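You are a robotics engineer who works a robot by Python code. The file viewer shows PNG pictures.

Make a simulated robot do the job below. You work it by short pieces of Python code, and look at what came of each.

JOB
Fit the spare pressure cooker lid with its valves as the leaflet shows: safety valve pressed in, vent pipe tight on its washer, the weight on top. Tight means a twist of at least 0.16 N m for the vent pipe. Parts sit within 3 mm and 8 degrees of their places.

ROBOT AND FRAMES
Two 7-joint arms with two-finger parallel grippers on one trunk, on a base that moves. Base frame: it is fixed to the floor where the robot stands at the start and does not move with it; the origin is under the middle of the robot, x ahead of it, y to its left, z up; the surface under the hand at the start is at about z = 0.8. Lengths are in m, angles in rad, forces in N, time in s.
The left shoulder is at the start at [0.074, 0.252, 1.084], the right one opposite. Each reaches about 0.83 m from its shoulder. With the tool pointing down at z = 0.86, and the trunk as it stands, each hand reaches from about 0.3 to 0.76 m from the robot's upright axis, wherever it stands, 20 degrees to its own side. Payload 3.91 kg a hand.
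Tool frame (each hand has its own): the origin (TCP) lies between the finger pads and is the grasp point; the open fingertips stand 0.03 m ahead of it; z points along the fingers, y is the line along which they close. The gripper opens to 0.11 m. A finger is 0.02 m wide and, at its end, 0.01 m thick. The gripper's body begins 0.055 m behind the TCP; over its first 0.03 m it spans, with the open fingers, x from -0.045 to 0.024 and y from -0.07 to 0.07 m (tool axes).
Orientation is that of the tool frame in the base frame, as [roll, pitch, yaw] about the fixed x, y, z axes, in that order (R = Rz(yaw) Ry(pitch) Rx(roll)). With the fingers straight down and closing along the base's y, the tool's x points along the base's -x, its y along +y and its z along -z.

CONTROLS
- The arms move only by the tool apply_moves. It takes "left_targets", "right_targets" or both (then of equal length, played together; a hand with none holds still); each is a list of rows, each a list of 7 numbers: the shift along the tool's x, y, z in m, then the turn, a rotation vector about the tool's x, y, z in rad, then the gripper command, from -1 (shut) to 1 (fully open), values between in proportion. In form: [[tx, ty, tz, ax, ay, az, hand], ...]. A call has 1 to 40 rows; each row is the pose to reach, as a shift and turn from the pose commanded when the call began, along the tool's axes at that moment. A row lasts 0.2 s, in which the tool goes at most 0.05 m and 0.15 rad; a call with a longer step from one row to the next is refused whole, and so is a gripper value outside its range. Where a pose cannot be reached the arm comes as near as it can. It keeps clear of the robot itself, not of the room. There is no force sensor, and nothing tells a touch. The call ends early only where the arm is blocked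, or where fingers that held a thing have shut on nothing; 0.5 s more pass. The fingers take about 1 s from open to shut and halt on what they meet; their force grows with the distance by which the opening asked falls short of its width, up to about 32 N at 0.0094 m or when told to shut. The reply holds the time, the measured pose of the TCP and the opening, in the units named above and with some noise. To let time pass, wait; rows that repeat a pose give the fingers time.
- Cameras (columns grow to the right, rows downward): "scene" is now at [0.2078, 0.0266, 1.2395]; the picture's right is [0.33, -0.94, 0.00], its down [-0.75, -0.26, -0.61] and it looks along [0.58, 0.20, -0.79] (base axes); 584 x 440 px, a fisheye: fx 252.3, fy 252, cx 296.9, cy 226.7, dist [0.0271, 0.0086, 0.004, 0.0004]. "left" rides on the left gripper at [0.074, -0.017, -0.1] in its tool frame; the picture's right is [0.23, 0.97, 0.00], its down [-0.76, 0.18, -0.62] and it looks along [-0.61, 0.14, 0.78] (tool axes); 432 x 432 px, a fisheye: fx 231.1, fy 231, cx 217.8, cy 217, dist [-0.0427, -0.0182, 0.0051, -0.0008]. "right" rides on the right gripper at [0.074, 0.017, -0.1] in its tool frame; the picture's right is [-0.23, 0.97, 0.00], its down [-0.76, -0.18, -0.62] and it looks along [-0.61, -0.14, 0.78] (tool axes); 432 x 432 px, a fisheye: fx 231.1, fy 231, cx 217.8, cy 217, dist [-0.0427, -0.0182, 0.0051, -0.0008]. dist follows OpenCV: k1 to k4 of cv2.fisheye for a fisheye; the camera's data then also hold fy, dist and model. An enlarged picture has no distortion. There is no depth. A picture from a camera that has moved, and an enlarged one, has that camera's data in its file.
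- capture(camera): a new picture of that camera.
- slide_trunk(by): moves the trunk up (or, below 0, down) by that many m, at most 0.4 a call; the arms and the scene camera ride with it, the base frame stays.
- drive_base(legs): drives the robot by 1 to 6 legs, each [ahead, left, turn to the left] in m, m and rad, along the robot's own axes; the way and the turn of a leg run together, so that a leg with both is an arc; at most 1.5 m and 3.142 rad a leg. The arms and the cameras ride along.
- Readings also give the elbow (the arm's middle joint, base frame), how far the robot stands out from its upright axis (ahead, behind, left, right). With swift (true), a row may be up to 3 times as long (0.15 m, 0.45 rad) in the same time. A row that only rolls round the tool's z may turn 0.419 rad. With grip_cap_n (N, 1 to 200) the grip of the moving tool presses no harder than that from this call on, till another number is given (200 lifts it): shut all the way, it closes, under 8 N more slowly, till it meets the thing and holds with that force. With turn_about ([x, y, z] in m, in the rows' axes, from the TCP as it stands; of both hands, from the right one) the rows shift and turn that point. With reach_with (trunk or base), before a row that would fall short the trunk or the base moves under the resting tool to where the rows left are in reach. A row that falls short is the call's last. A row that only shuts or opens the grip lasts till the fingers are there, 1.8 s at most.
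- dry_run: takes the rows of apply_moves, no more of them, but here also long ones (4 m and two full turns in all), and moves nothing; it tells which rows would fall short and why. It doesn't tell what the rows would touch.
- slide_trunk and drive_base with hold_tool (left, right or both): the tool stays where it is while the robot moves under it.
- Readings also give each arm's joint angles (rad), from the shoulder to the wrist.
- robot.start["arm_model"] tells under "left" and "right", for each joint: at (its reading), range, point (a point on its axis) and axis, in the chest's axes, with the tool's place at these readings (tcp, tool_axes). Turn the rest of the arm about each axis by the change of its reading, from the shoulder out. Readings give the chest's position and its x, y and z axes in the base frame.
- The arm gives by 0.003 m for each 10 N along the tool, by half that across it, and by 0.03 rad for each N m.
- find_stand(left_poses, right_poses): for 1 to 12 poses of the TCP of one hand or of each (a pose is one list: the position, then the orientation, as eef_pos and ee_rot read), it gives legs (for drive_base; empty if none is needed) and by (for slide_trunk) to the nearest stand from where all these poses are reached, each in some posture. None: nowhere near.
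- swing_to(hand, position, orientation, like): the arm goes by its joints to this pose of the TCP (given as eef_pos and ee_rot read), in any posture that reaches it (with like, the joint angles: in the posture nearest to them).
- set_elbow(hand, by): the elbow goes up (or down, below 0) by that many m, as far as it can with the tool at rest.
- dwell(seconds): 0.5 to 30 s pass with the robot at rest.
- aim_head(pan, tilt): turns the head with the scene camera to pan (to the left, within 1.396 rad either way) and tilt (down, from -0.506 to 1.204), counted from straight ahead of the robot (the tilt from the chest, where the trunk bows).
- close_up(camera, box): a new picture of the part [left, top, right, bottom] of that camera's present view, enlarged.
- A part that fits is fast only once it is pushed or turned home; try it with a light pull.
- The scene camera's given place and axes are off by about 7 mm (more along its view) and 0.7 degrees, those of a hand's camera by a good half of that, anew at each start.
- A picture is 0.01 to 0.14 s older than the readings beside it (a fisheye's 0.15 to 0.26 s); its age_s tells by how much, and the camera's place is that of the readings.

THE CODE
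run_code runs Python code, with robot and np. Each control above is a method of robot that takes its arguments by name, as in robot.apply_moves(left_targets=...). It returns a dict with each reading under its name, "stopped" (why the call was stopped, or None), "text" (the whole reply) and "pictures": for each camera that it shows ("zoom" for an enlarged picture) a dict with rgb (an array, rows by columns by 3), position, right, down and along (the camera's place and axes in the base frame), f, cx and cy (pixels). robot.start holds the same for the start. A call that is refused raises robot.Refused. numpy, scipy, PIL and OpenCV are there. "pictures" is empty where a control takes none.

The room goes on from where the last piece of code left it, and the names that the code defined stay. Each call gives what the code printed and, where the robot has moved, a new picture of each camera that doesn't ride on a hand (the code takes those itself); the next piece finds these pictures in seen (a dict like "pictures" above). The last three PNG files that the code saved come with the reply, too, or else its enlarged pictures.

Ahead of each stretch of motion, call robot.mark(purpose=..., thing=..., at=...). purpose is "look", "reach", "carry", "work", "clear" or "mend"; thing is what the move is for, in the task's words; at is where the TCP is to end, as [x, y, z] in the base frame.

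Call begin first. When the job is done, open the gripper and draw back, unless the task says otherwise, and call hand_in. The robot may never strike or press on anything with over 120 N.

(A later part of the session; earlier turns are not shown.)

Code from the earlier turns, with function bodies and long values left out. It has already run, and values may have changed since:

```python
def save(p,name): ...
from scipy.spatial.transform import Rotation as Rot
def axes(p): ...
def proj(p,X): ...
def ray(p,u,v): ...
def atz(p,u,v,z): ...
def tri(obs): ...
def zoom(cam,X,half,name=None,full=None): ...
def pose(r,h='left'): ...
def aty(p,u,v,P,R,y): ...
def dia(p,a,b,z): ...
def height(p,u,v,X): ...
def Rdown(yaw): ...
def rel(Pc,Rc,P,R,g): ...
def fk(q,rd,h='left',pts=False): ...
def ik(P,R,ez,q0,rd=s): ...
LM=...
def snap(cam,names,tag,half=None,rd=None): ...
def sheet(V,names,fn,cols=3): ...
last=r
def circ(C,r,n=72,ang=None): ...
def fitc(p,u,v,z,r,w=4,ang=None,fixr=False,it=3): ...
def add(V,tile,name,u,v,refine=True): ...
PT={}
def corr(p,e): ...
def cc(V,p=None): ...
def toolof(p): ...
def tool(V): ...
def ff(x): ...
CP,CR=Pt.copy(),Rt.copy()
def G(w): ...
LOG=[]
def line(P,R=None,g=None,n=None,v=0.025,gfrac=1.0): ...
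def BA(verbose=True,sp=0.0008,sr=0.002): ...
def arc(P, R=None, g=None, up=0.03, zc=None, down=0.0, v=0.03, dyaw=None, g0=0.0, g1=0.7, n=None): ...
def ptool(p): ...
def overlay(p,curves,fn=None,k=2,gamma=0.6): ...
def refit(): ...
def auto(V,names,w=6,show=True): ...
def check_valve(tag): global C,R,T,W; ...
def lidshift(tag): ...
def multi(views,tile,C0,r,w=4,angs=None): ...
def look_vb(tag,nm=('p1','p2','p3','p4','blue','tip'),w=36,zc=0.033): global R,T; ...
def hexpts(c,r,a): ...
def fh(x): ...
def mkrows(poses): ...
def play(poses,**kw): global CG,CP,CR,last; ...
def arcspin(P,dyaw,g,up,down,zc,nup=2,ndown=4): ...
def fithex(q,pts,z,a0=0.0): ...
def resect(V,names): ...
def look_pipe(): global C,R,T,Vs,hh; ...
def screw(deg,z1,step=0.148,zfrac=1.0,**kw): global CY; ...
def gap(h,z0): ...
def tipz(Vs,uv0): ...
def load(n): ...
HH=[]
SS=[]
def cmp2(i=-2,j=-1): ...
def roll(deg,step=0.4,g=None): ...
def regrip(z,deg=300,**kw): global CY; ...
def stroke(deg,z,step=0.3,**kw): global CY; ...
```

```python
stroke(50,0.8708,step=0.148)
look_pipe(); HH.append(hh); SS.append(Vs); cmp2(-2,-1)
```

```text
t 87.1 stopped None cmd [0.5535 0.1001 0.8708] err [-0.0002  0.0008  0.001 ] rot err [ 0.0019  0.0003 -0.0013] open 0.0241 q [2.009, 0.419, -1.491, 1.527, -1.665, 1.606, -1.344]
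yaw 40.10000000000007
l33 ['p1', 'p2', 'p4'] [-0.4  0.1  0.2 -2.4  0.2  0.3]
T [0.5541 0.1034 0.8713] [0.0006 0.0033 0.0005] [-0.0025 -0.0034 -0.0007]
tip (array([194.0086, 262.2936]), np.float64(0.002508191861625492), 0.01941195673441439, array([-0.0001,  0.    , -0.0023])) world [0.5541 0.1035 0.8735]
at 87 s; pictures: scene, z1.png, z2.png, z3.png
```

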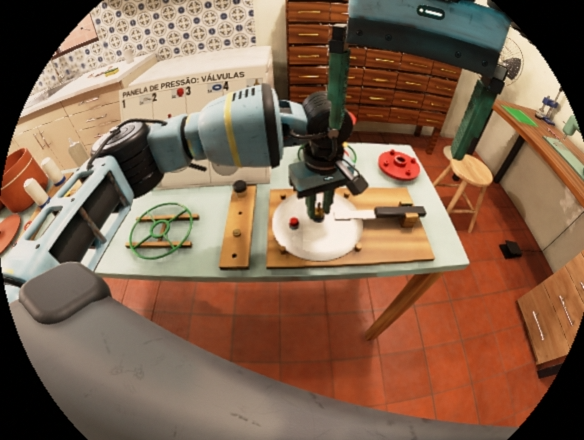

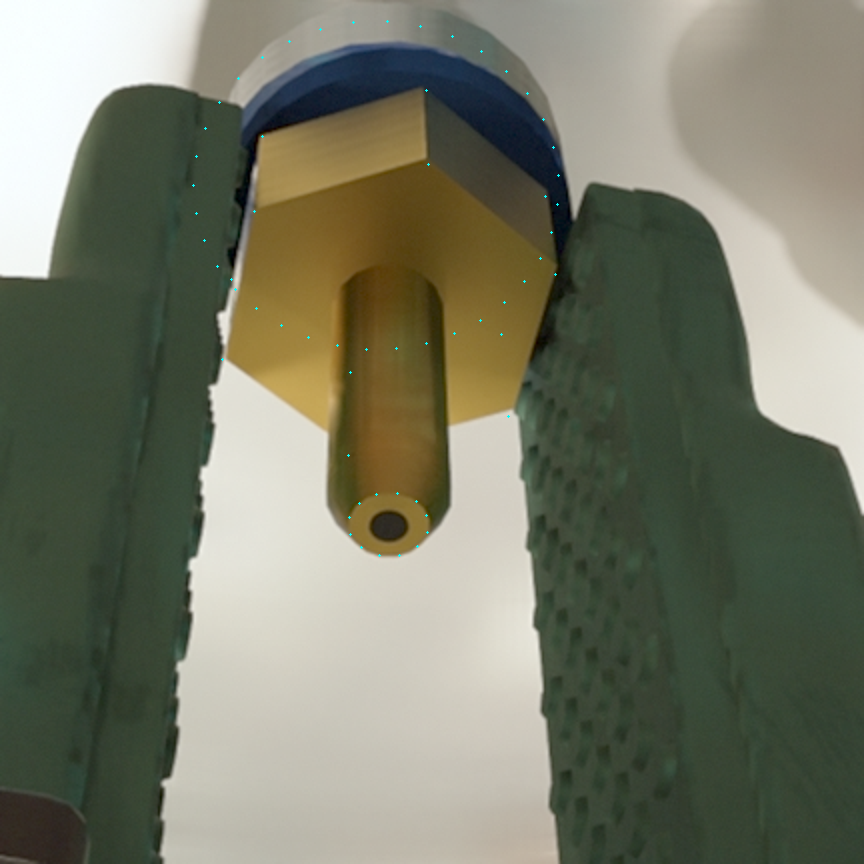

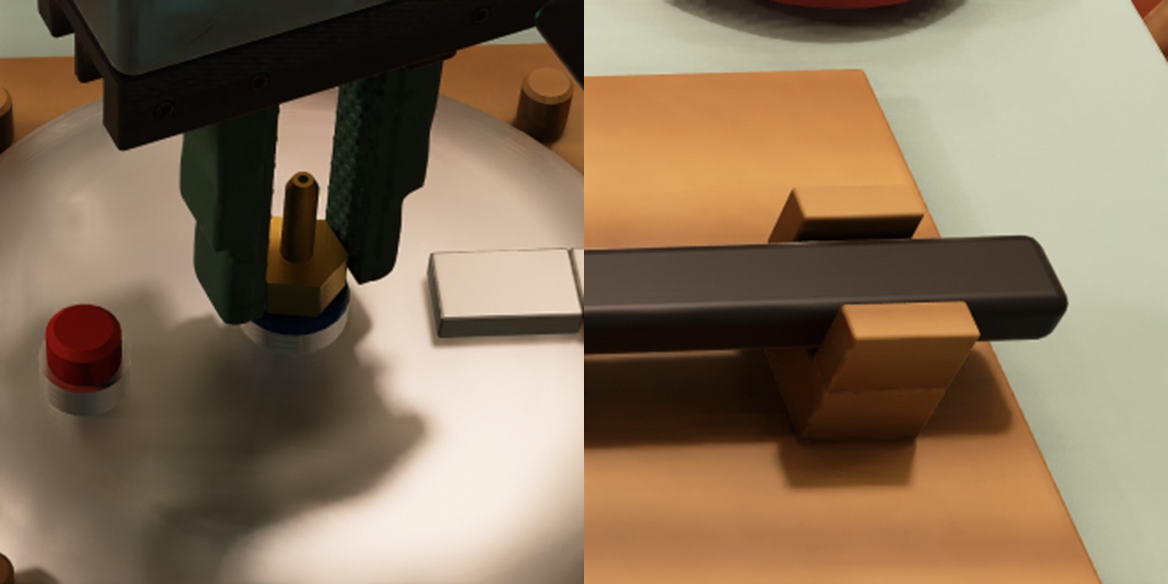

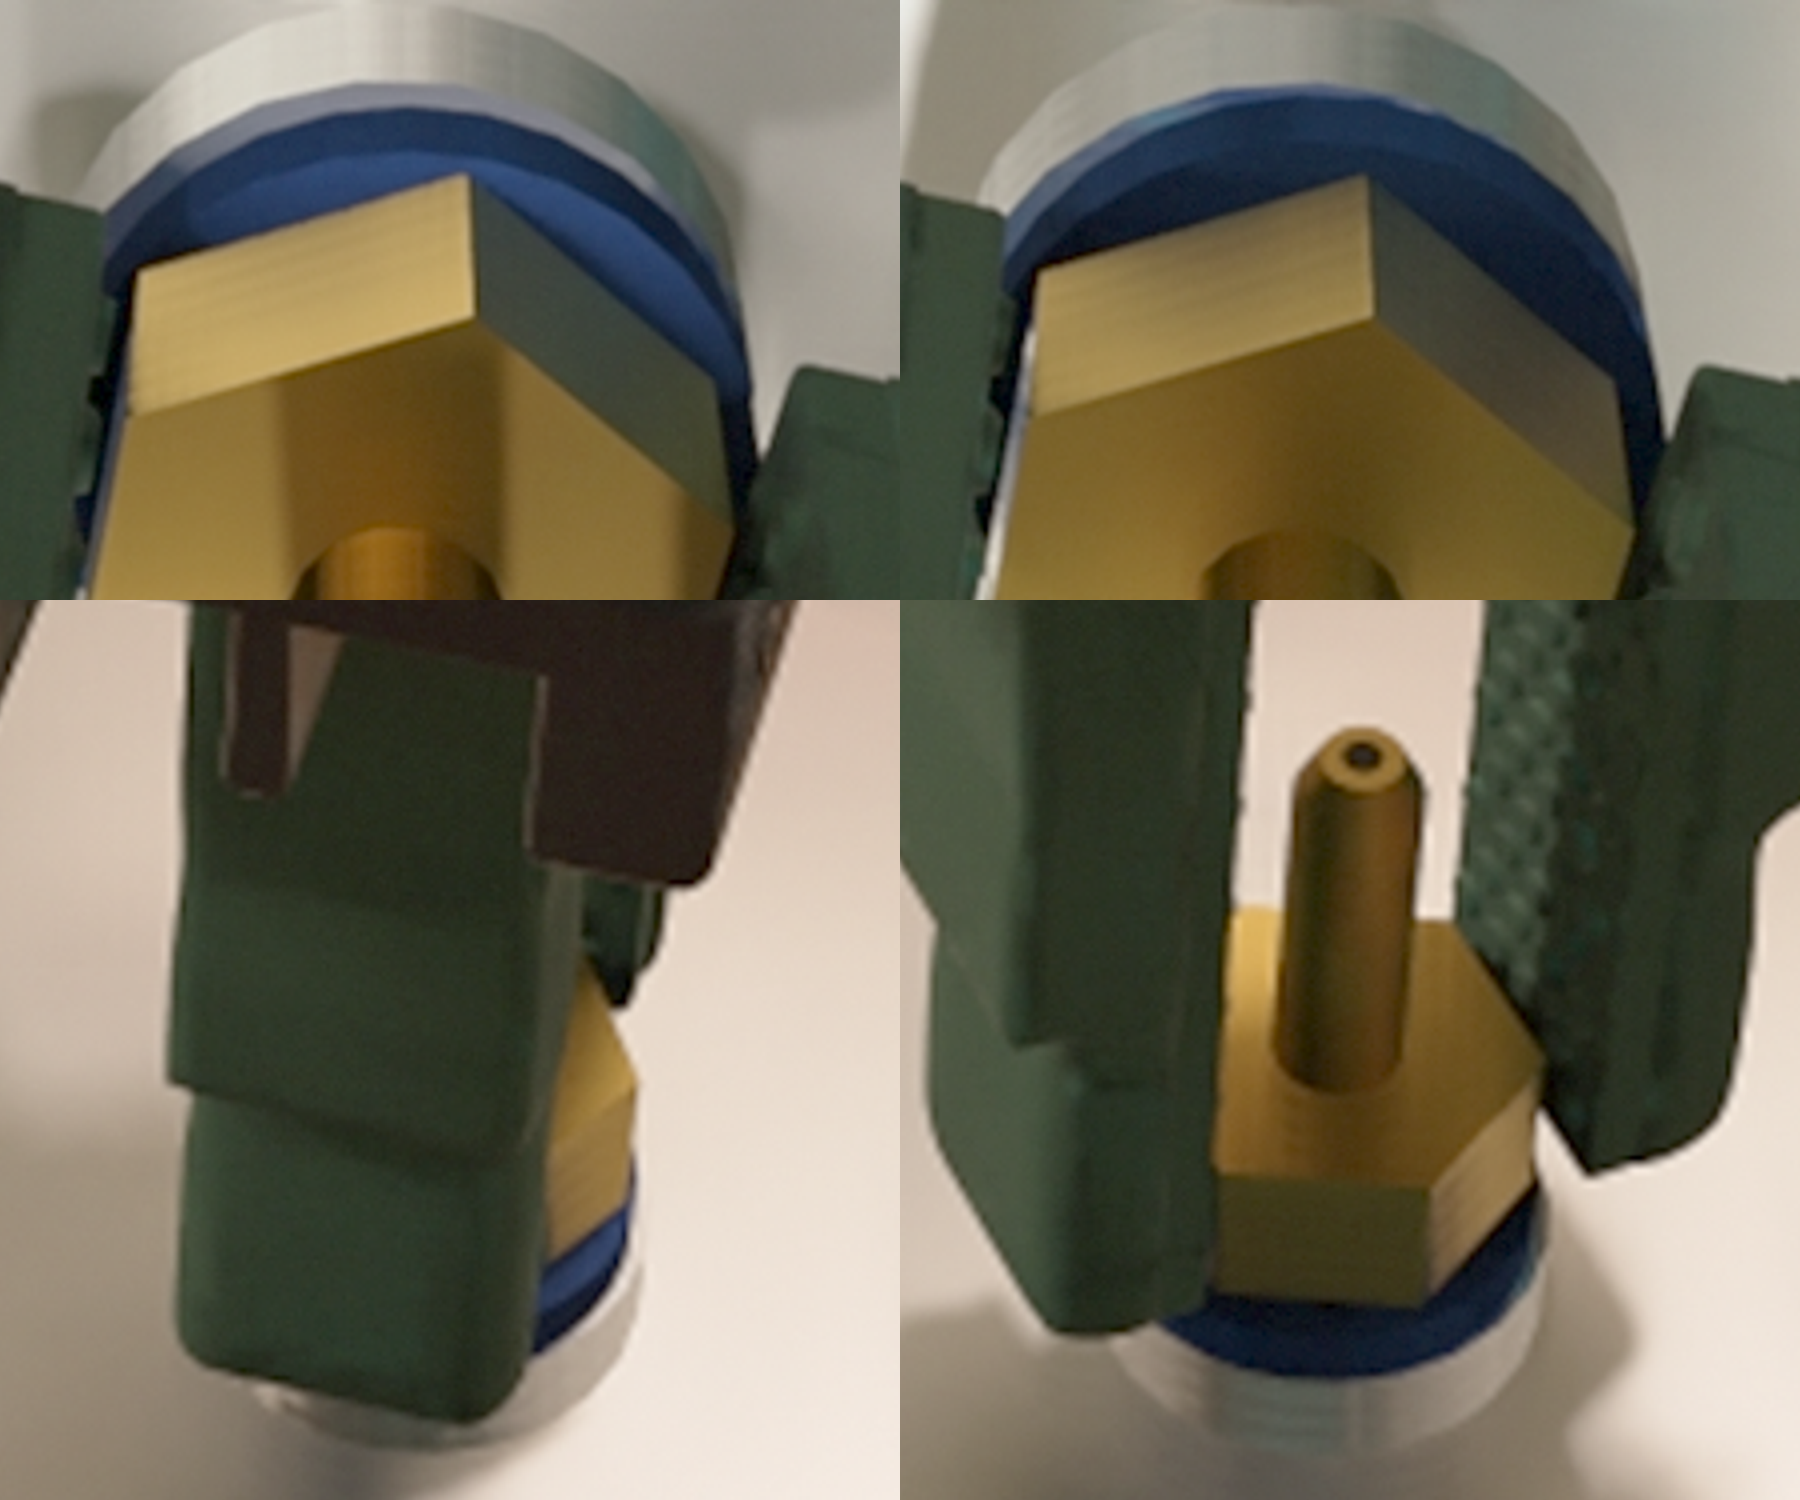

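```python
print(tipz(Vs,(302,179)))
stroke(45,0.8706,step=0.14)
look_pipe(); HH.append(hh); SS.append(Vs); cmp2(-2,-1)
```

```text
(array([ 82.9, 326.6]), np.float64(0.0071), array([302.8, 179. ]), np.float64(0.0025), 'tip z', np.float64(0.875), array([0.553 , 0.1003]))
t 88.9 stopped None cmd [0.5535 0.1001 0.8706] err [-0.0006 -0.0004  0.0007] rot err [ 0.0004 -0.002  -0.0001] open 0.0213 q [2.016, 0.422, -1.504, 1.531, -1.658, 1.595, -2.122]
yaw -4.89999999999993
l34 ['p1', 'p2', 'p3'] [-0.2  0.1 -0.1 -0.1  0.1 -0.1]
T [0.5525 0.1009 0.8714] [-0.001   0.0008  0.0008] [-0.0002 -0.0003  0.0009]
tip (array([192.2332, 264.7868]), np.float64(0.002265444709947962), 0.7524055495882775, array([-0.0006, -0.0001, -0.0023])) world [0.5531 0.1007 0.8736]
at 89 s; pictures: scene, z1.png, z2.png, z3.png
```

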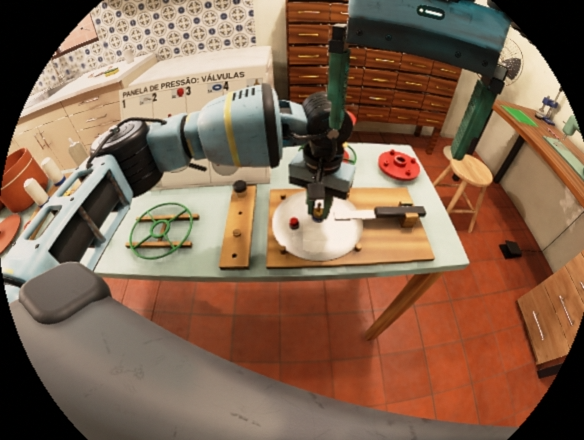

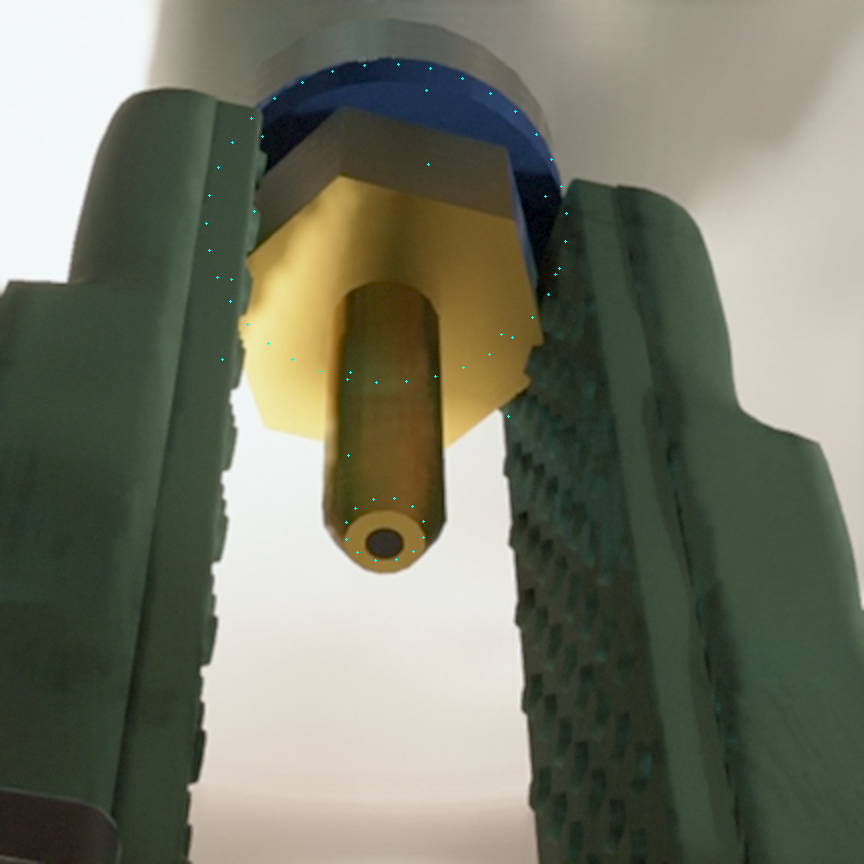

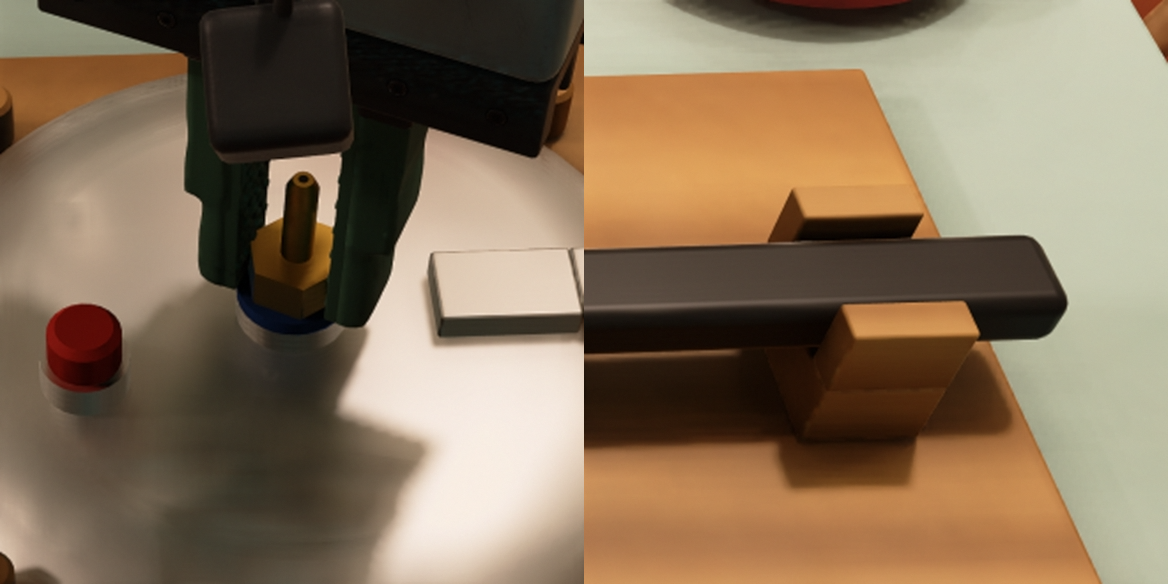

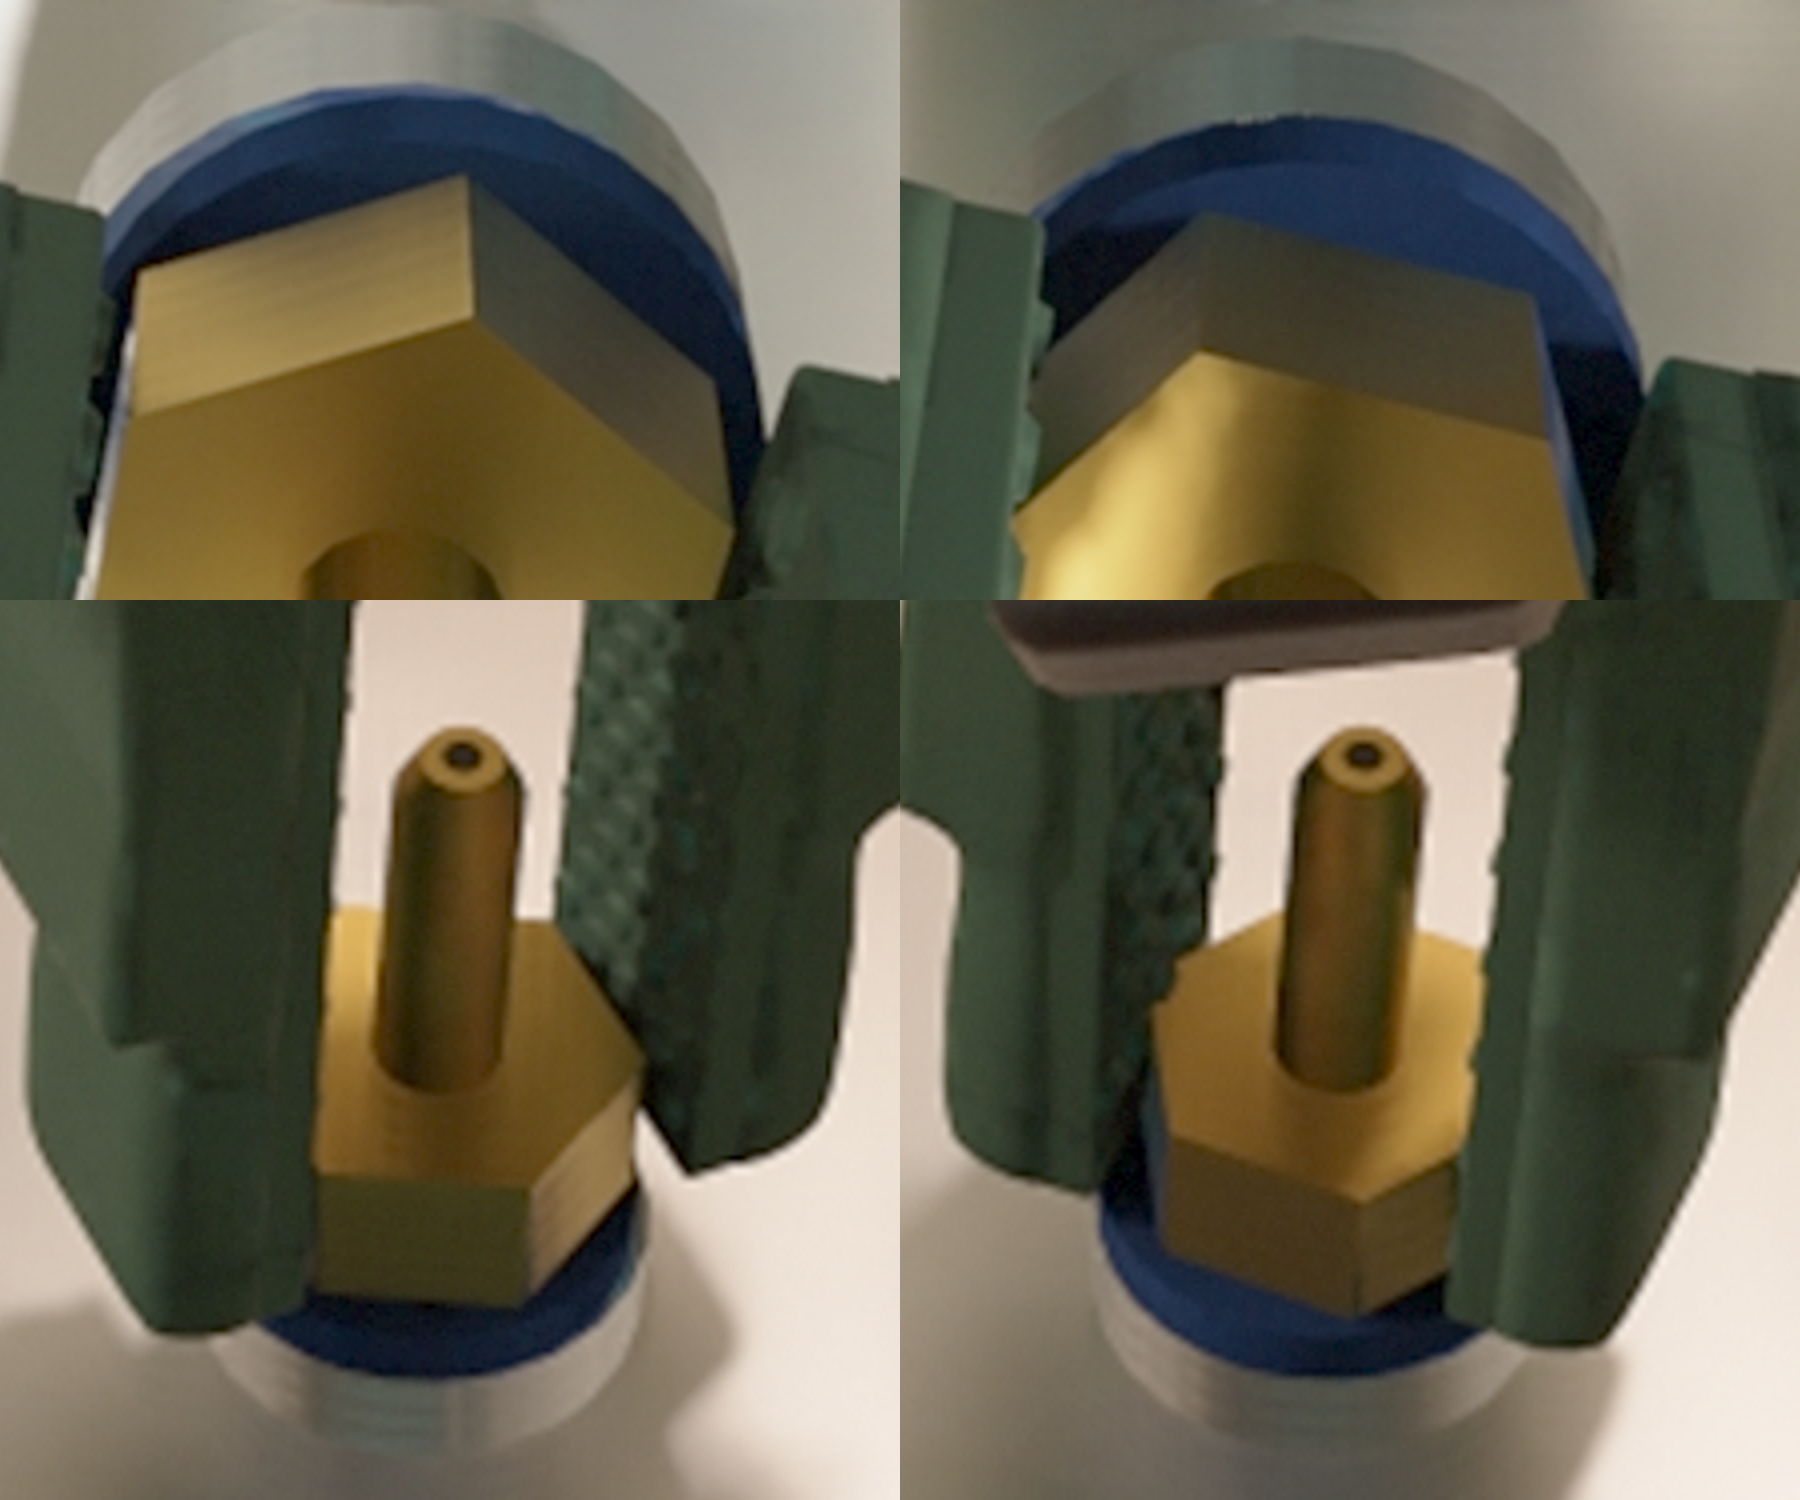

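```python
stroke(12,0.8706,step=0.055)
look_pipe(); HH.append(hh); SS.append(Vs); cmp2(-2,-1)
for cp,cr,r in LOG[-8:]: print(Rot.from_matrix(fk(r['left_joint angles'],r)[1]@cr.T).as_rotvec(), Rot.from_matrix(pose(r)[1]@cr.T).as_rotvec())
```

```text
t 90.3 stopped None cmd [0.5535 0.1001 0.8706] err [0.0015 0.0003 0.0006] rot err [0.004  0.0009 0.0044] open 0.0212 q [2.019, 0.421, -1.508, 1.525, -1.655, 1.593, -2.332]
yaw -16.89999999999993
l35 ['p1', 'p2', 'p3'] [-0.3 -0.1  0.1  0.   0.1  0. ]
T [0.5537 0.1012 0.8713] [0.0002 0.0011 0.0007] [-0.0011 -0.0005  0.0169]
tip (array([194.7581, 264.5311]), np.float64(0.0022855011066815), 0.6758661343337531, array([-0.0005,  0.0002, -0.0023])) world [0.5542 0.1012 0.8735]
[-0.005   0.0033 -0.0011] [-0.0056  0.0007 -0.0011]
[ 0.0006 -0.0029 -0.0056] [ 0.0004 -0.0032 -0.0079]
[ 0.0037 -0.0026 -0.001 ] [ 0.004  -0.0005 -0.0027]
[-0.001   0.0004  0.001 ] [-0.0025  0.0011  0.0007]
[-0.0021  0.0015  0.0026] [-0.002   0.0016  0.002 ]
[ 0.001   0.0004 -0.0048] [ 0.0019  0.0003 -0.0013]
[-0.0001 -0.0005  0.0002] [ 0.0004 -0.002  -0.0001]
[0.0007 0.0003 0.0042] [0.004  0.0009 0.0044]
at 90 s; pictures: scene, z1.png, z2.png, z3.png
```

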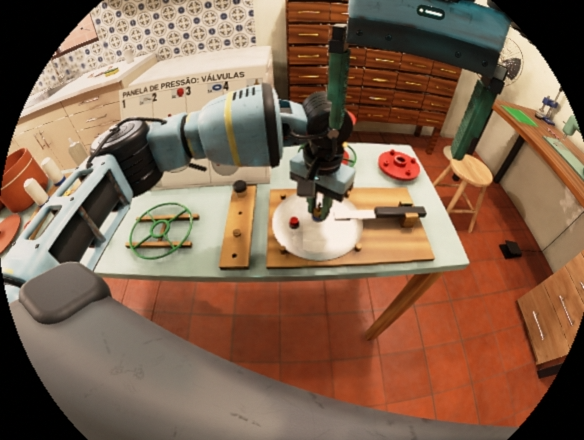

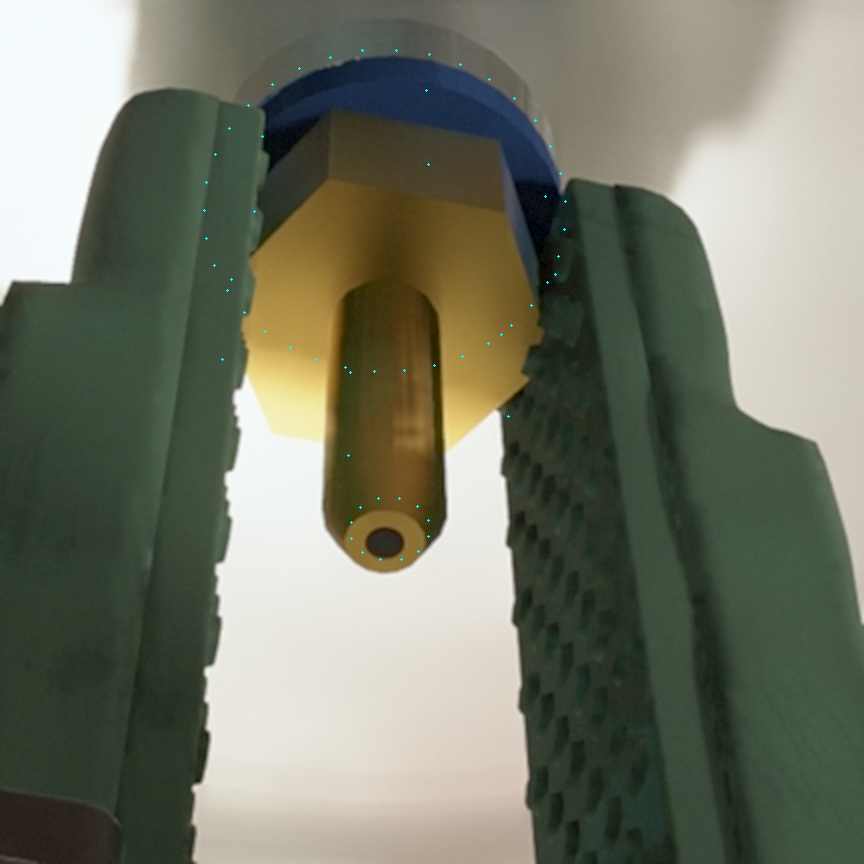

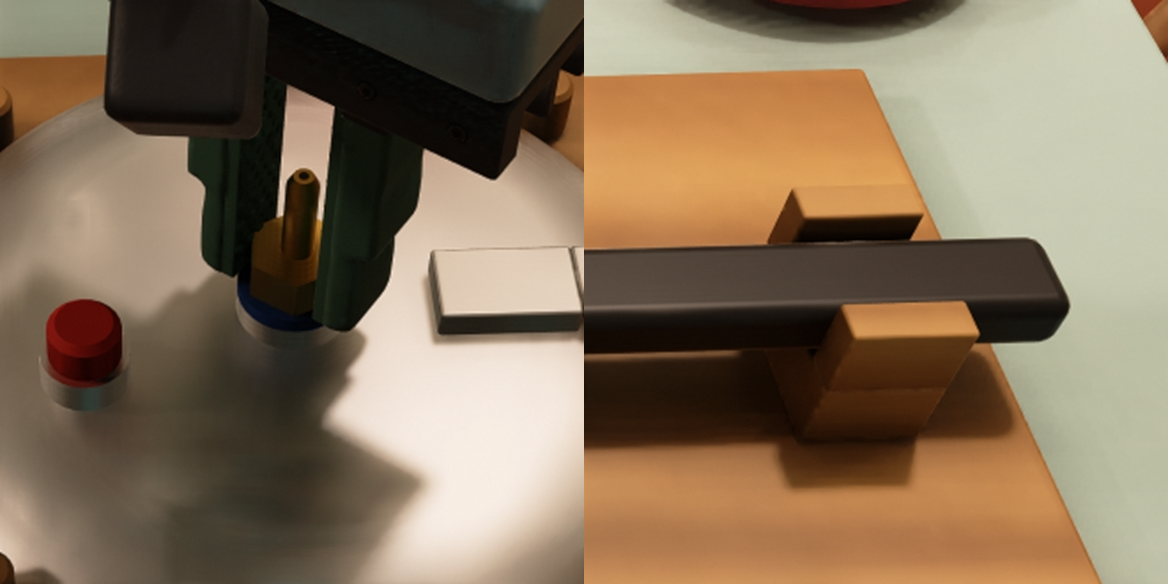

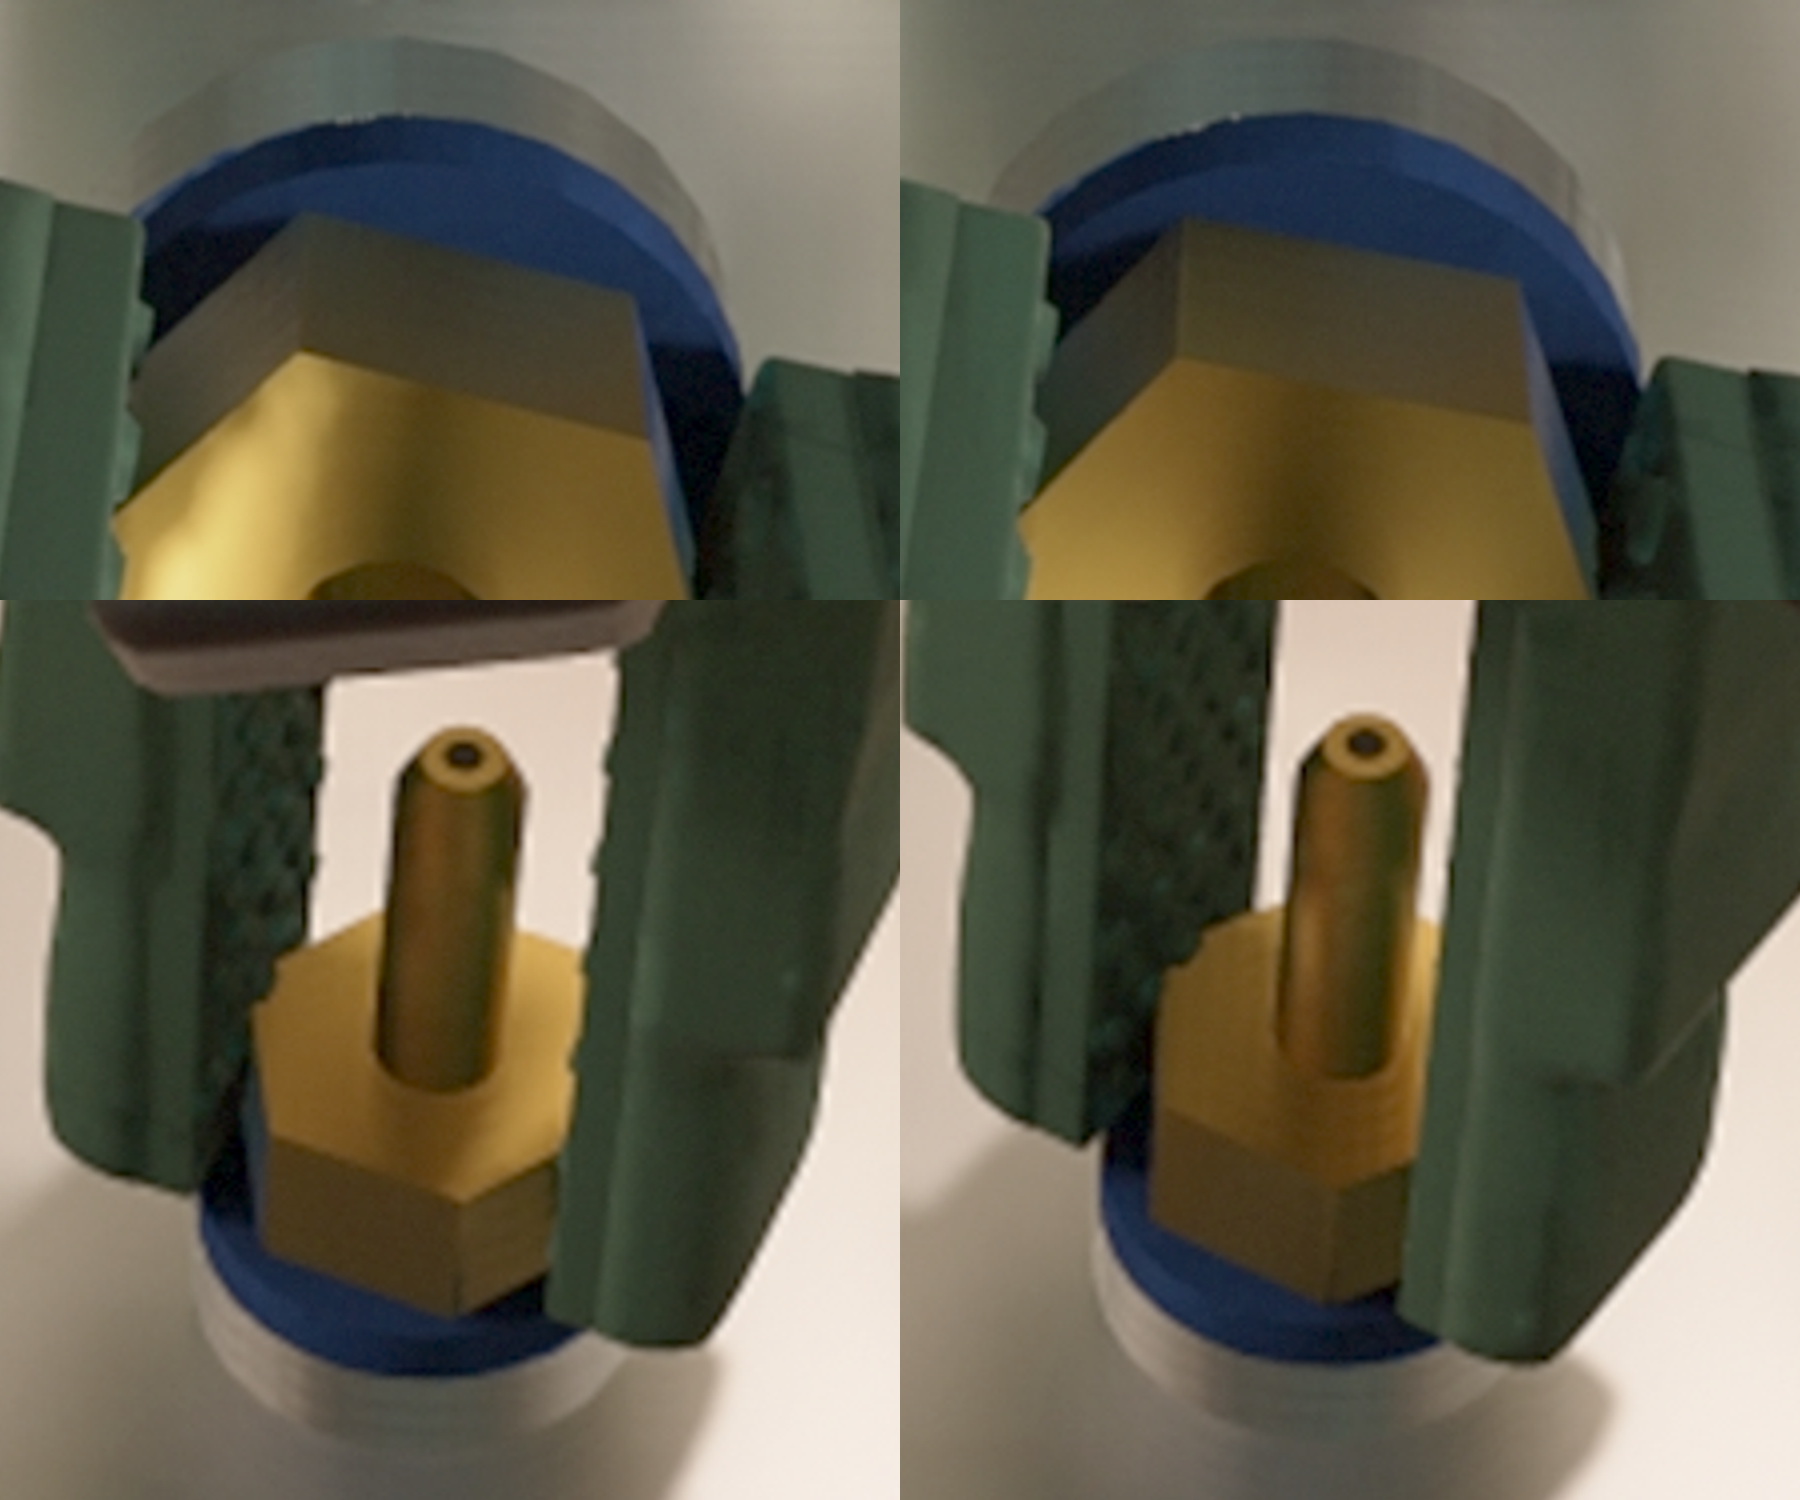

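```python
stroke(10,0.8704,step=0.06)
look_pipe(); HH.append(hh); SS.append(Vs); cmp2(-2,-1)
for cp,cr,r in LOG[-3:]: print(Rot.from_matrix(fk(r['left_joint angles'],r)[1]@cr.T).as_rotvec(), Rot.from_matrix(pose(r)[1]@cr.T).as_rotvec())
```

```text
t 91.3 stopped None cmd [0.5535 0.1001 0.8704] err [0.001  0.0006 0.0007] rot err [ 0.001  -0.0038  0.0119] open 0.0222 q [2.021, 0.422, -1.511, 1.529, -1.656, 1.59, -2.496]
yaw -26.89999999999993
l36 ['p1', 'p2', 'p3'] [-0.2  0.2 -0.1 -0.1  0.2 -0.1]
T [0.5534 0.1012 0.871 ] [-0.0001  0.0011  0.0006] [ 0.003  -0.0006  0.0222]
tip (array([187.7164, 265.961 ]), np.float64(0.0027388373392290524), 0.8120298762419568, array([-0.0009, -0.0006, -0.0023])) world [0.554  0.1003 0.8733]
[-0.0001 -0.0005  0.0002] [ 0.0004 -0.002  -0.0001]
[0.0007 0.0003 0.0042] [0.004  0.0009 0.0044]
[ 0.001  -0.0031  0.0115] [ 0.001  -0.0038  0.0119]
at 91 s; pictures: scene, z1.png, z2.png, z3.png
```

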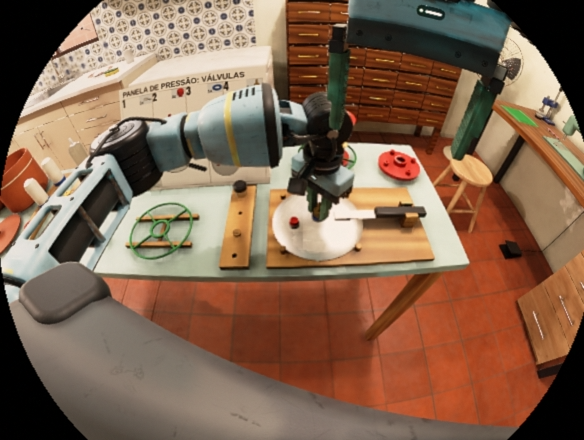

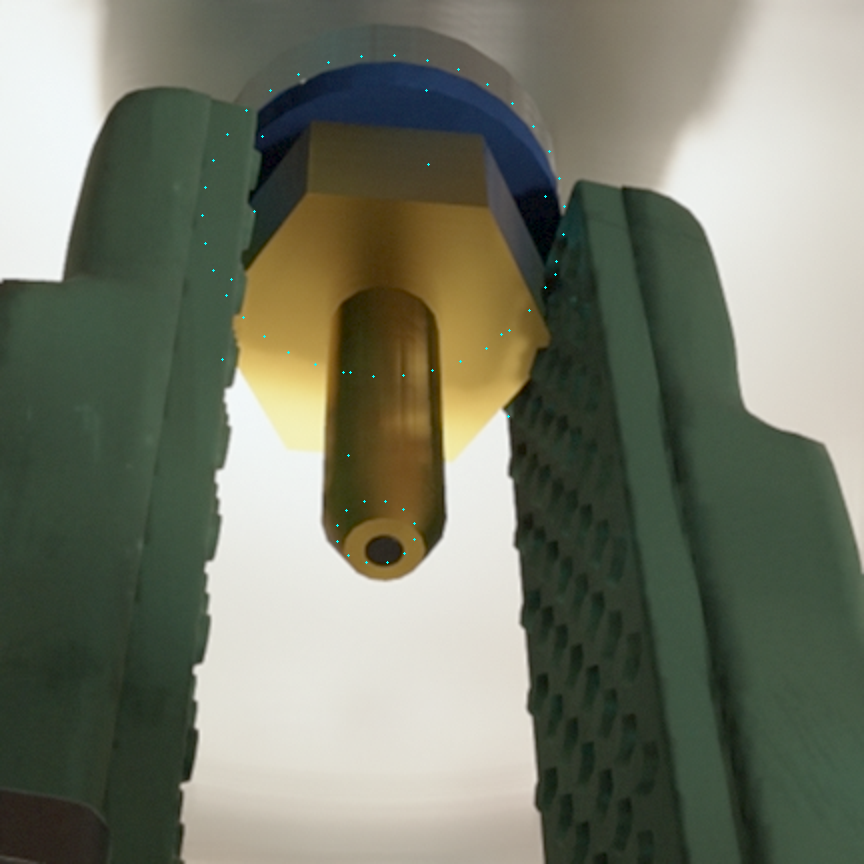

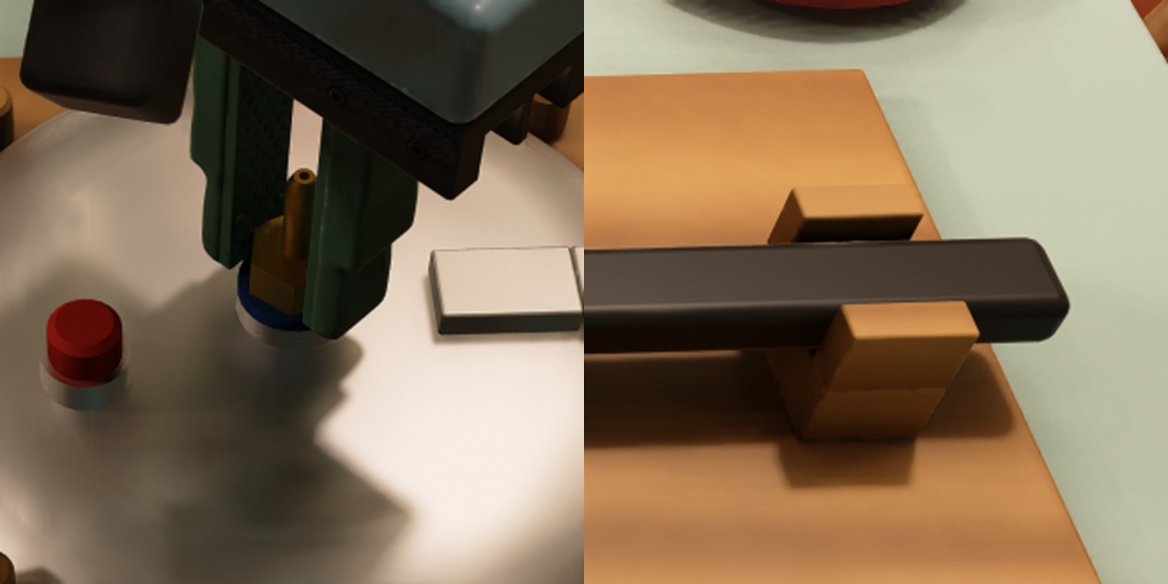

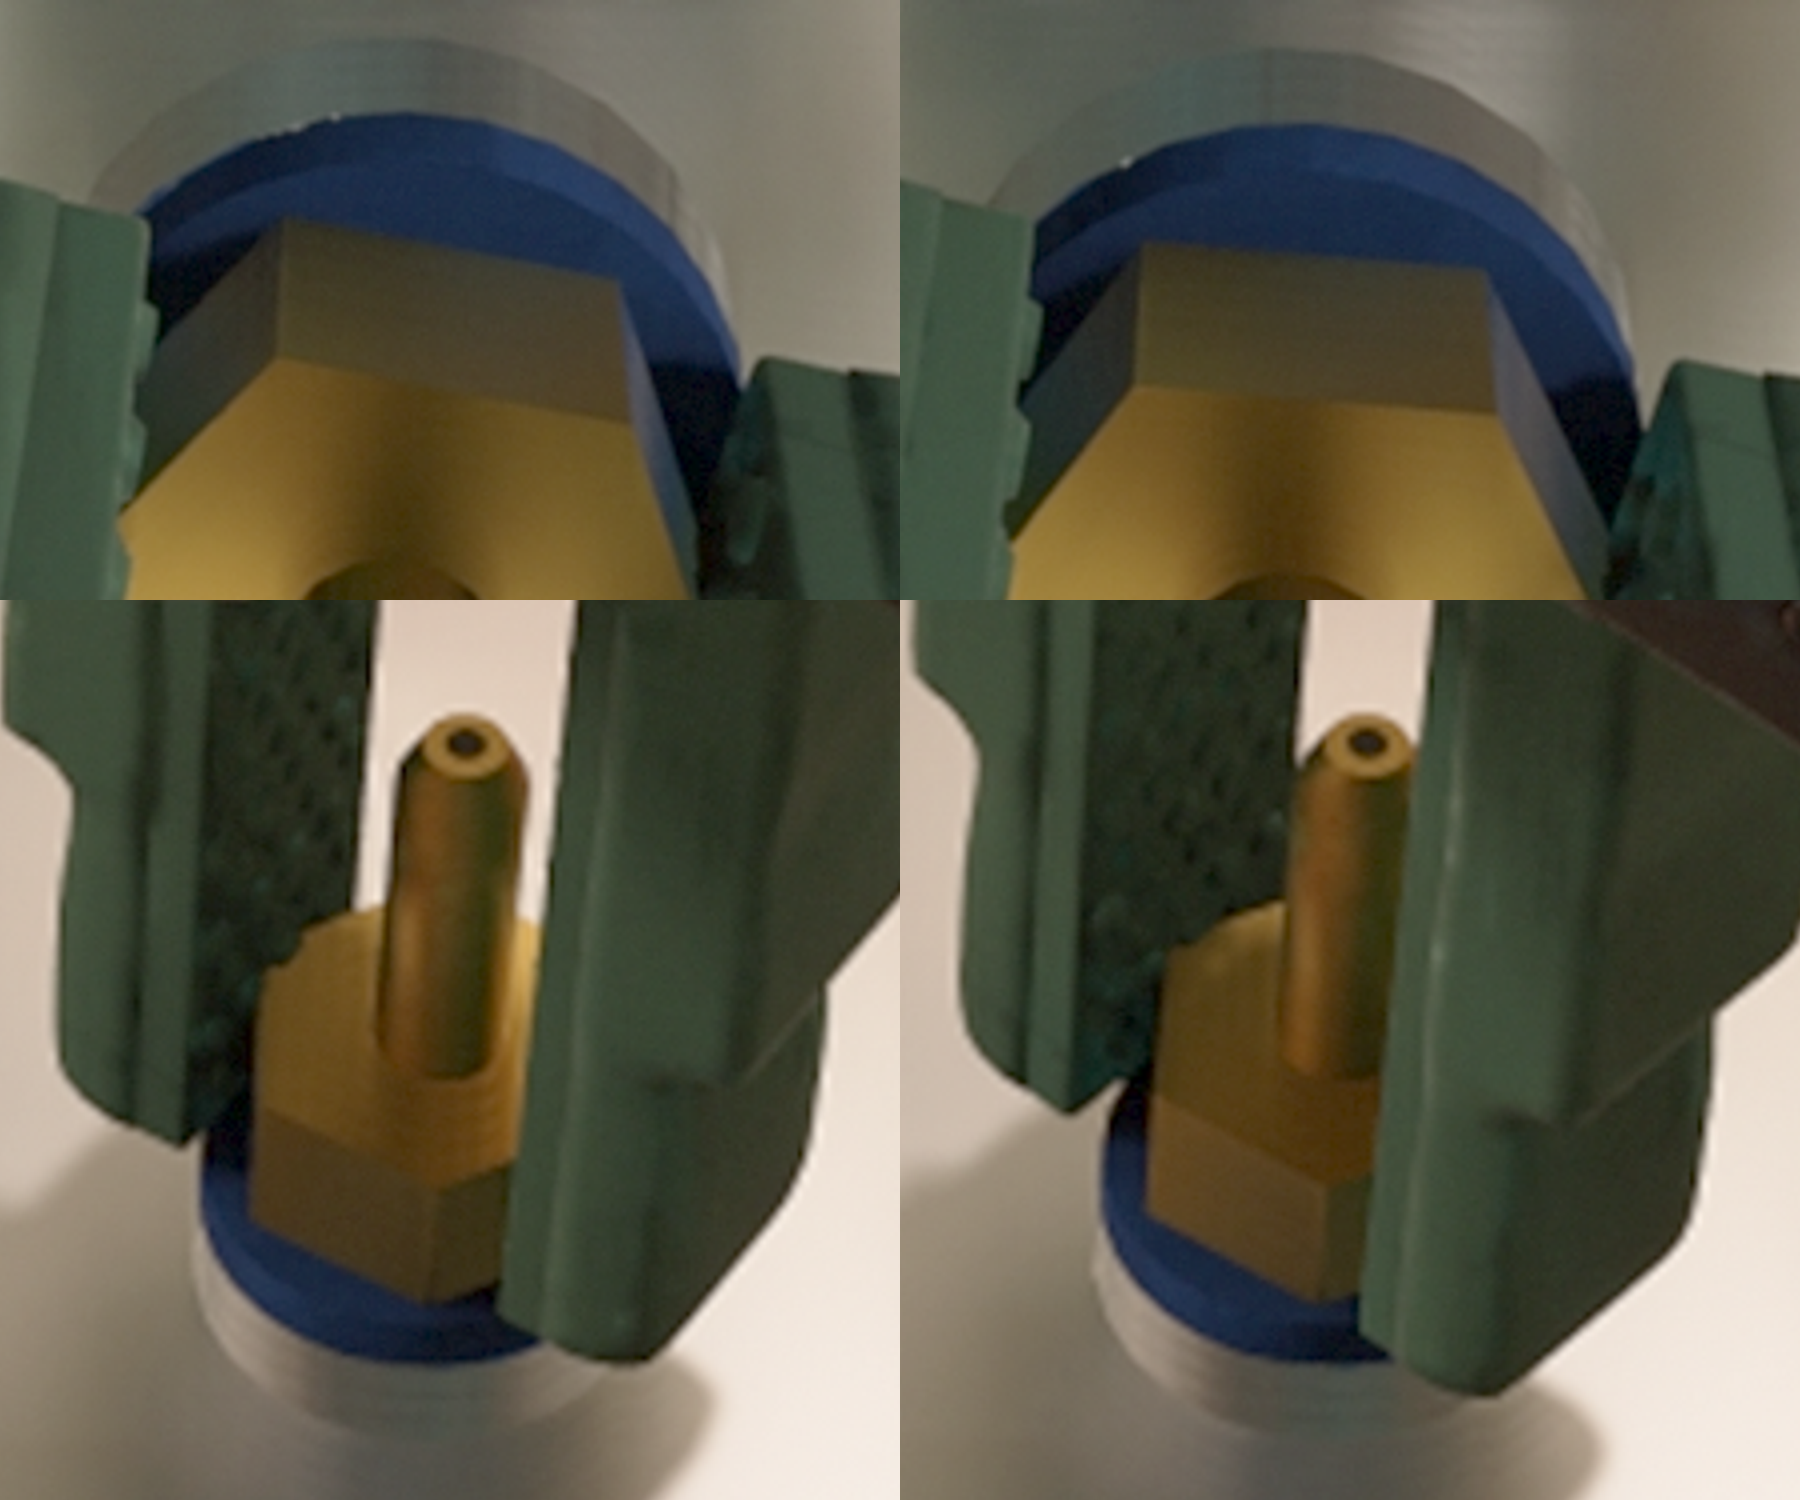

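```python
robot.mark(purpose='clear',thing='vent pipe',at=[0.5535,0.1001,0.871])
play([(np.array([0.5535,0.1001,0.871]),CR,G(0.036))])
print(PT['wt'])
robot.mark(purpose='reach',thing='weight',at=[0.5790,0.3005,0.861])
path=arc([0.5790,0.3005,0.862],R=Rdown(np.radians(-17)),g=G(0.052),up=0.04,down=0.03,zc=0.935,v=0.035)
d=robot.dry_run(left_targets=mkrows(path))['text']; print(len(path),d)
if d.startswith('every'):
    play(path)
    VL40=snap('left',['wt','blue','p3','c3','lc'],'l40',rd=last); sheet(VL40,['wt','blue','p3','c3','lc'],'z1.png',3)
    VS40=snap('scene',['vb','p1','p2','p3','p4'],'s40'); save(VS40['z']['vb'],'z2.png')
    LM['ptip']=np.array([0.554,0.101,0.865])
    VR40=snap('right',['ptip','p1','p2','p4','c2','blue'],'r40'); sheet(VR40,['ptip','p1','p2','p4','c2','blue'],'z3.png',3)
```

```text
t 91.9 stopped None cmd [0.5535 0.1001 0.871 ] err [ 0.0003  0.0008 -0.0001] rot err [ 0.0023 -0.0034 -0.0001] open 0.0359 q [2.021, 0.422, -1.511, 1.531, -1.656, 1.59, -2.505]
[0.5793 0.3013 0.847 ]
13 every row is in reach
t 94.9 stopped None cmd [0.579  0.3005 0.862 ] err [ 0.0001 -0.0009  0.0005] rot err [-0.0028 -0.0002  0.0011] open 0.0504 q [1.988, 0.815, -1.478, 1.506, -1.653, 1.566, -2.747]
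at 95 s; pictures: scene, z1.png, z2.png, z3.png
```

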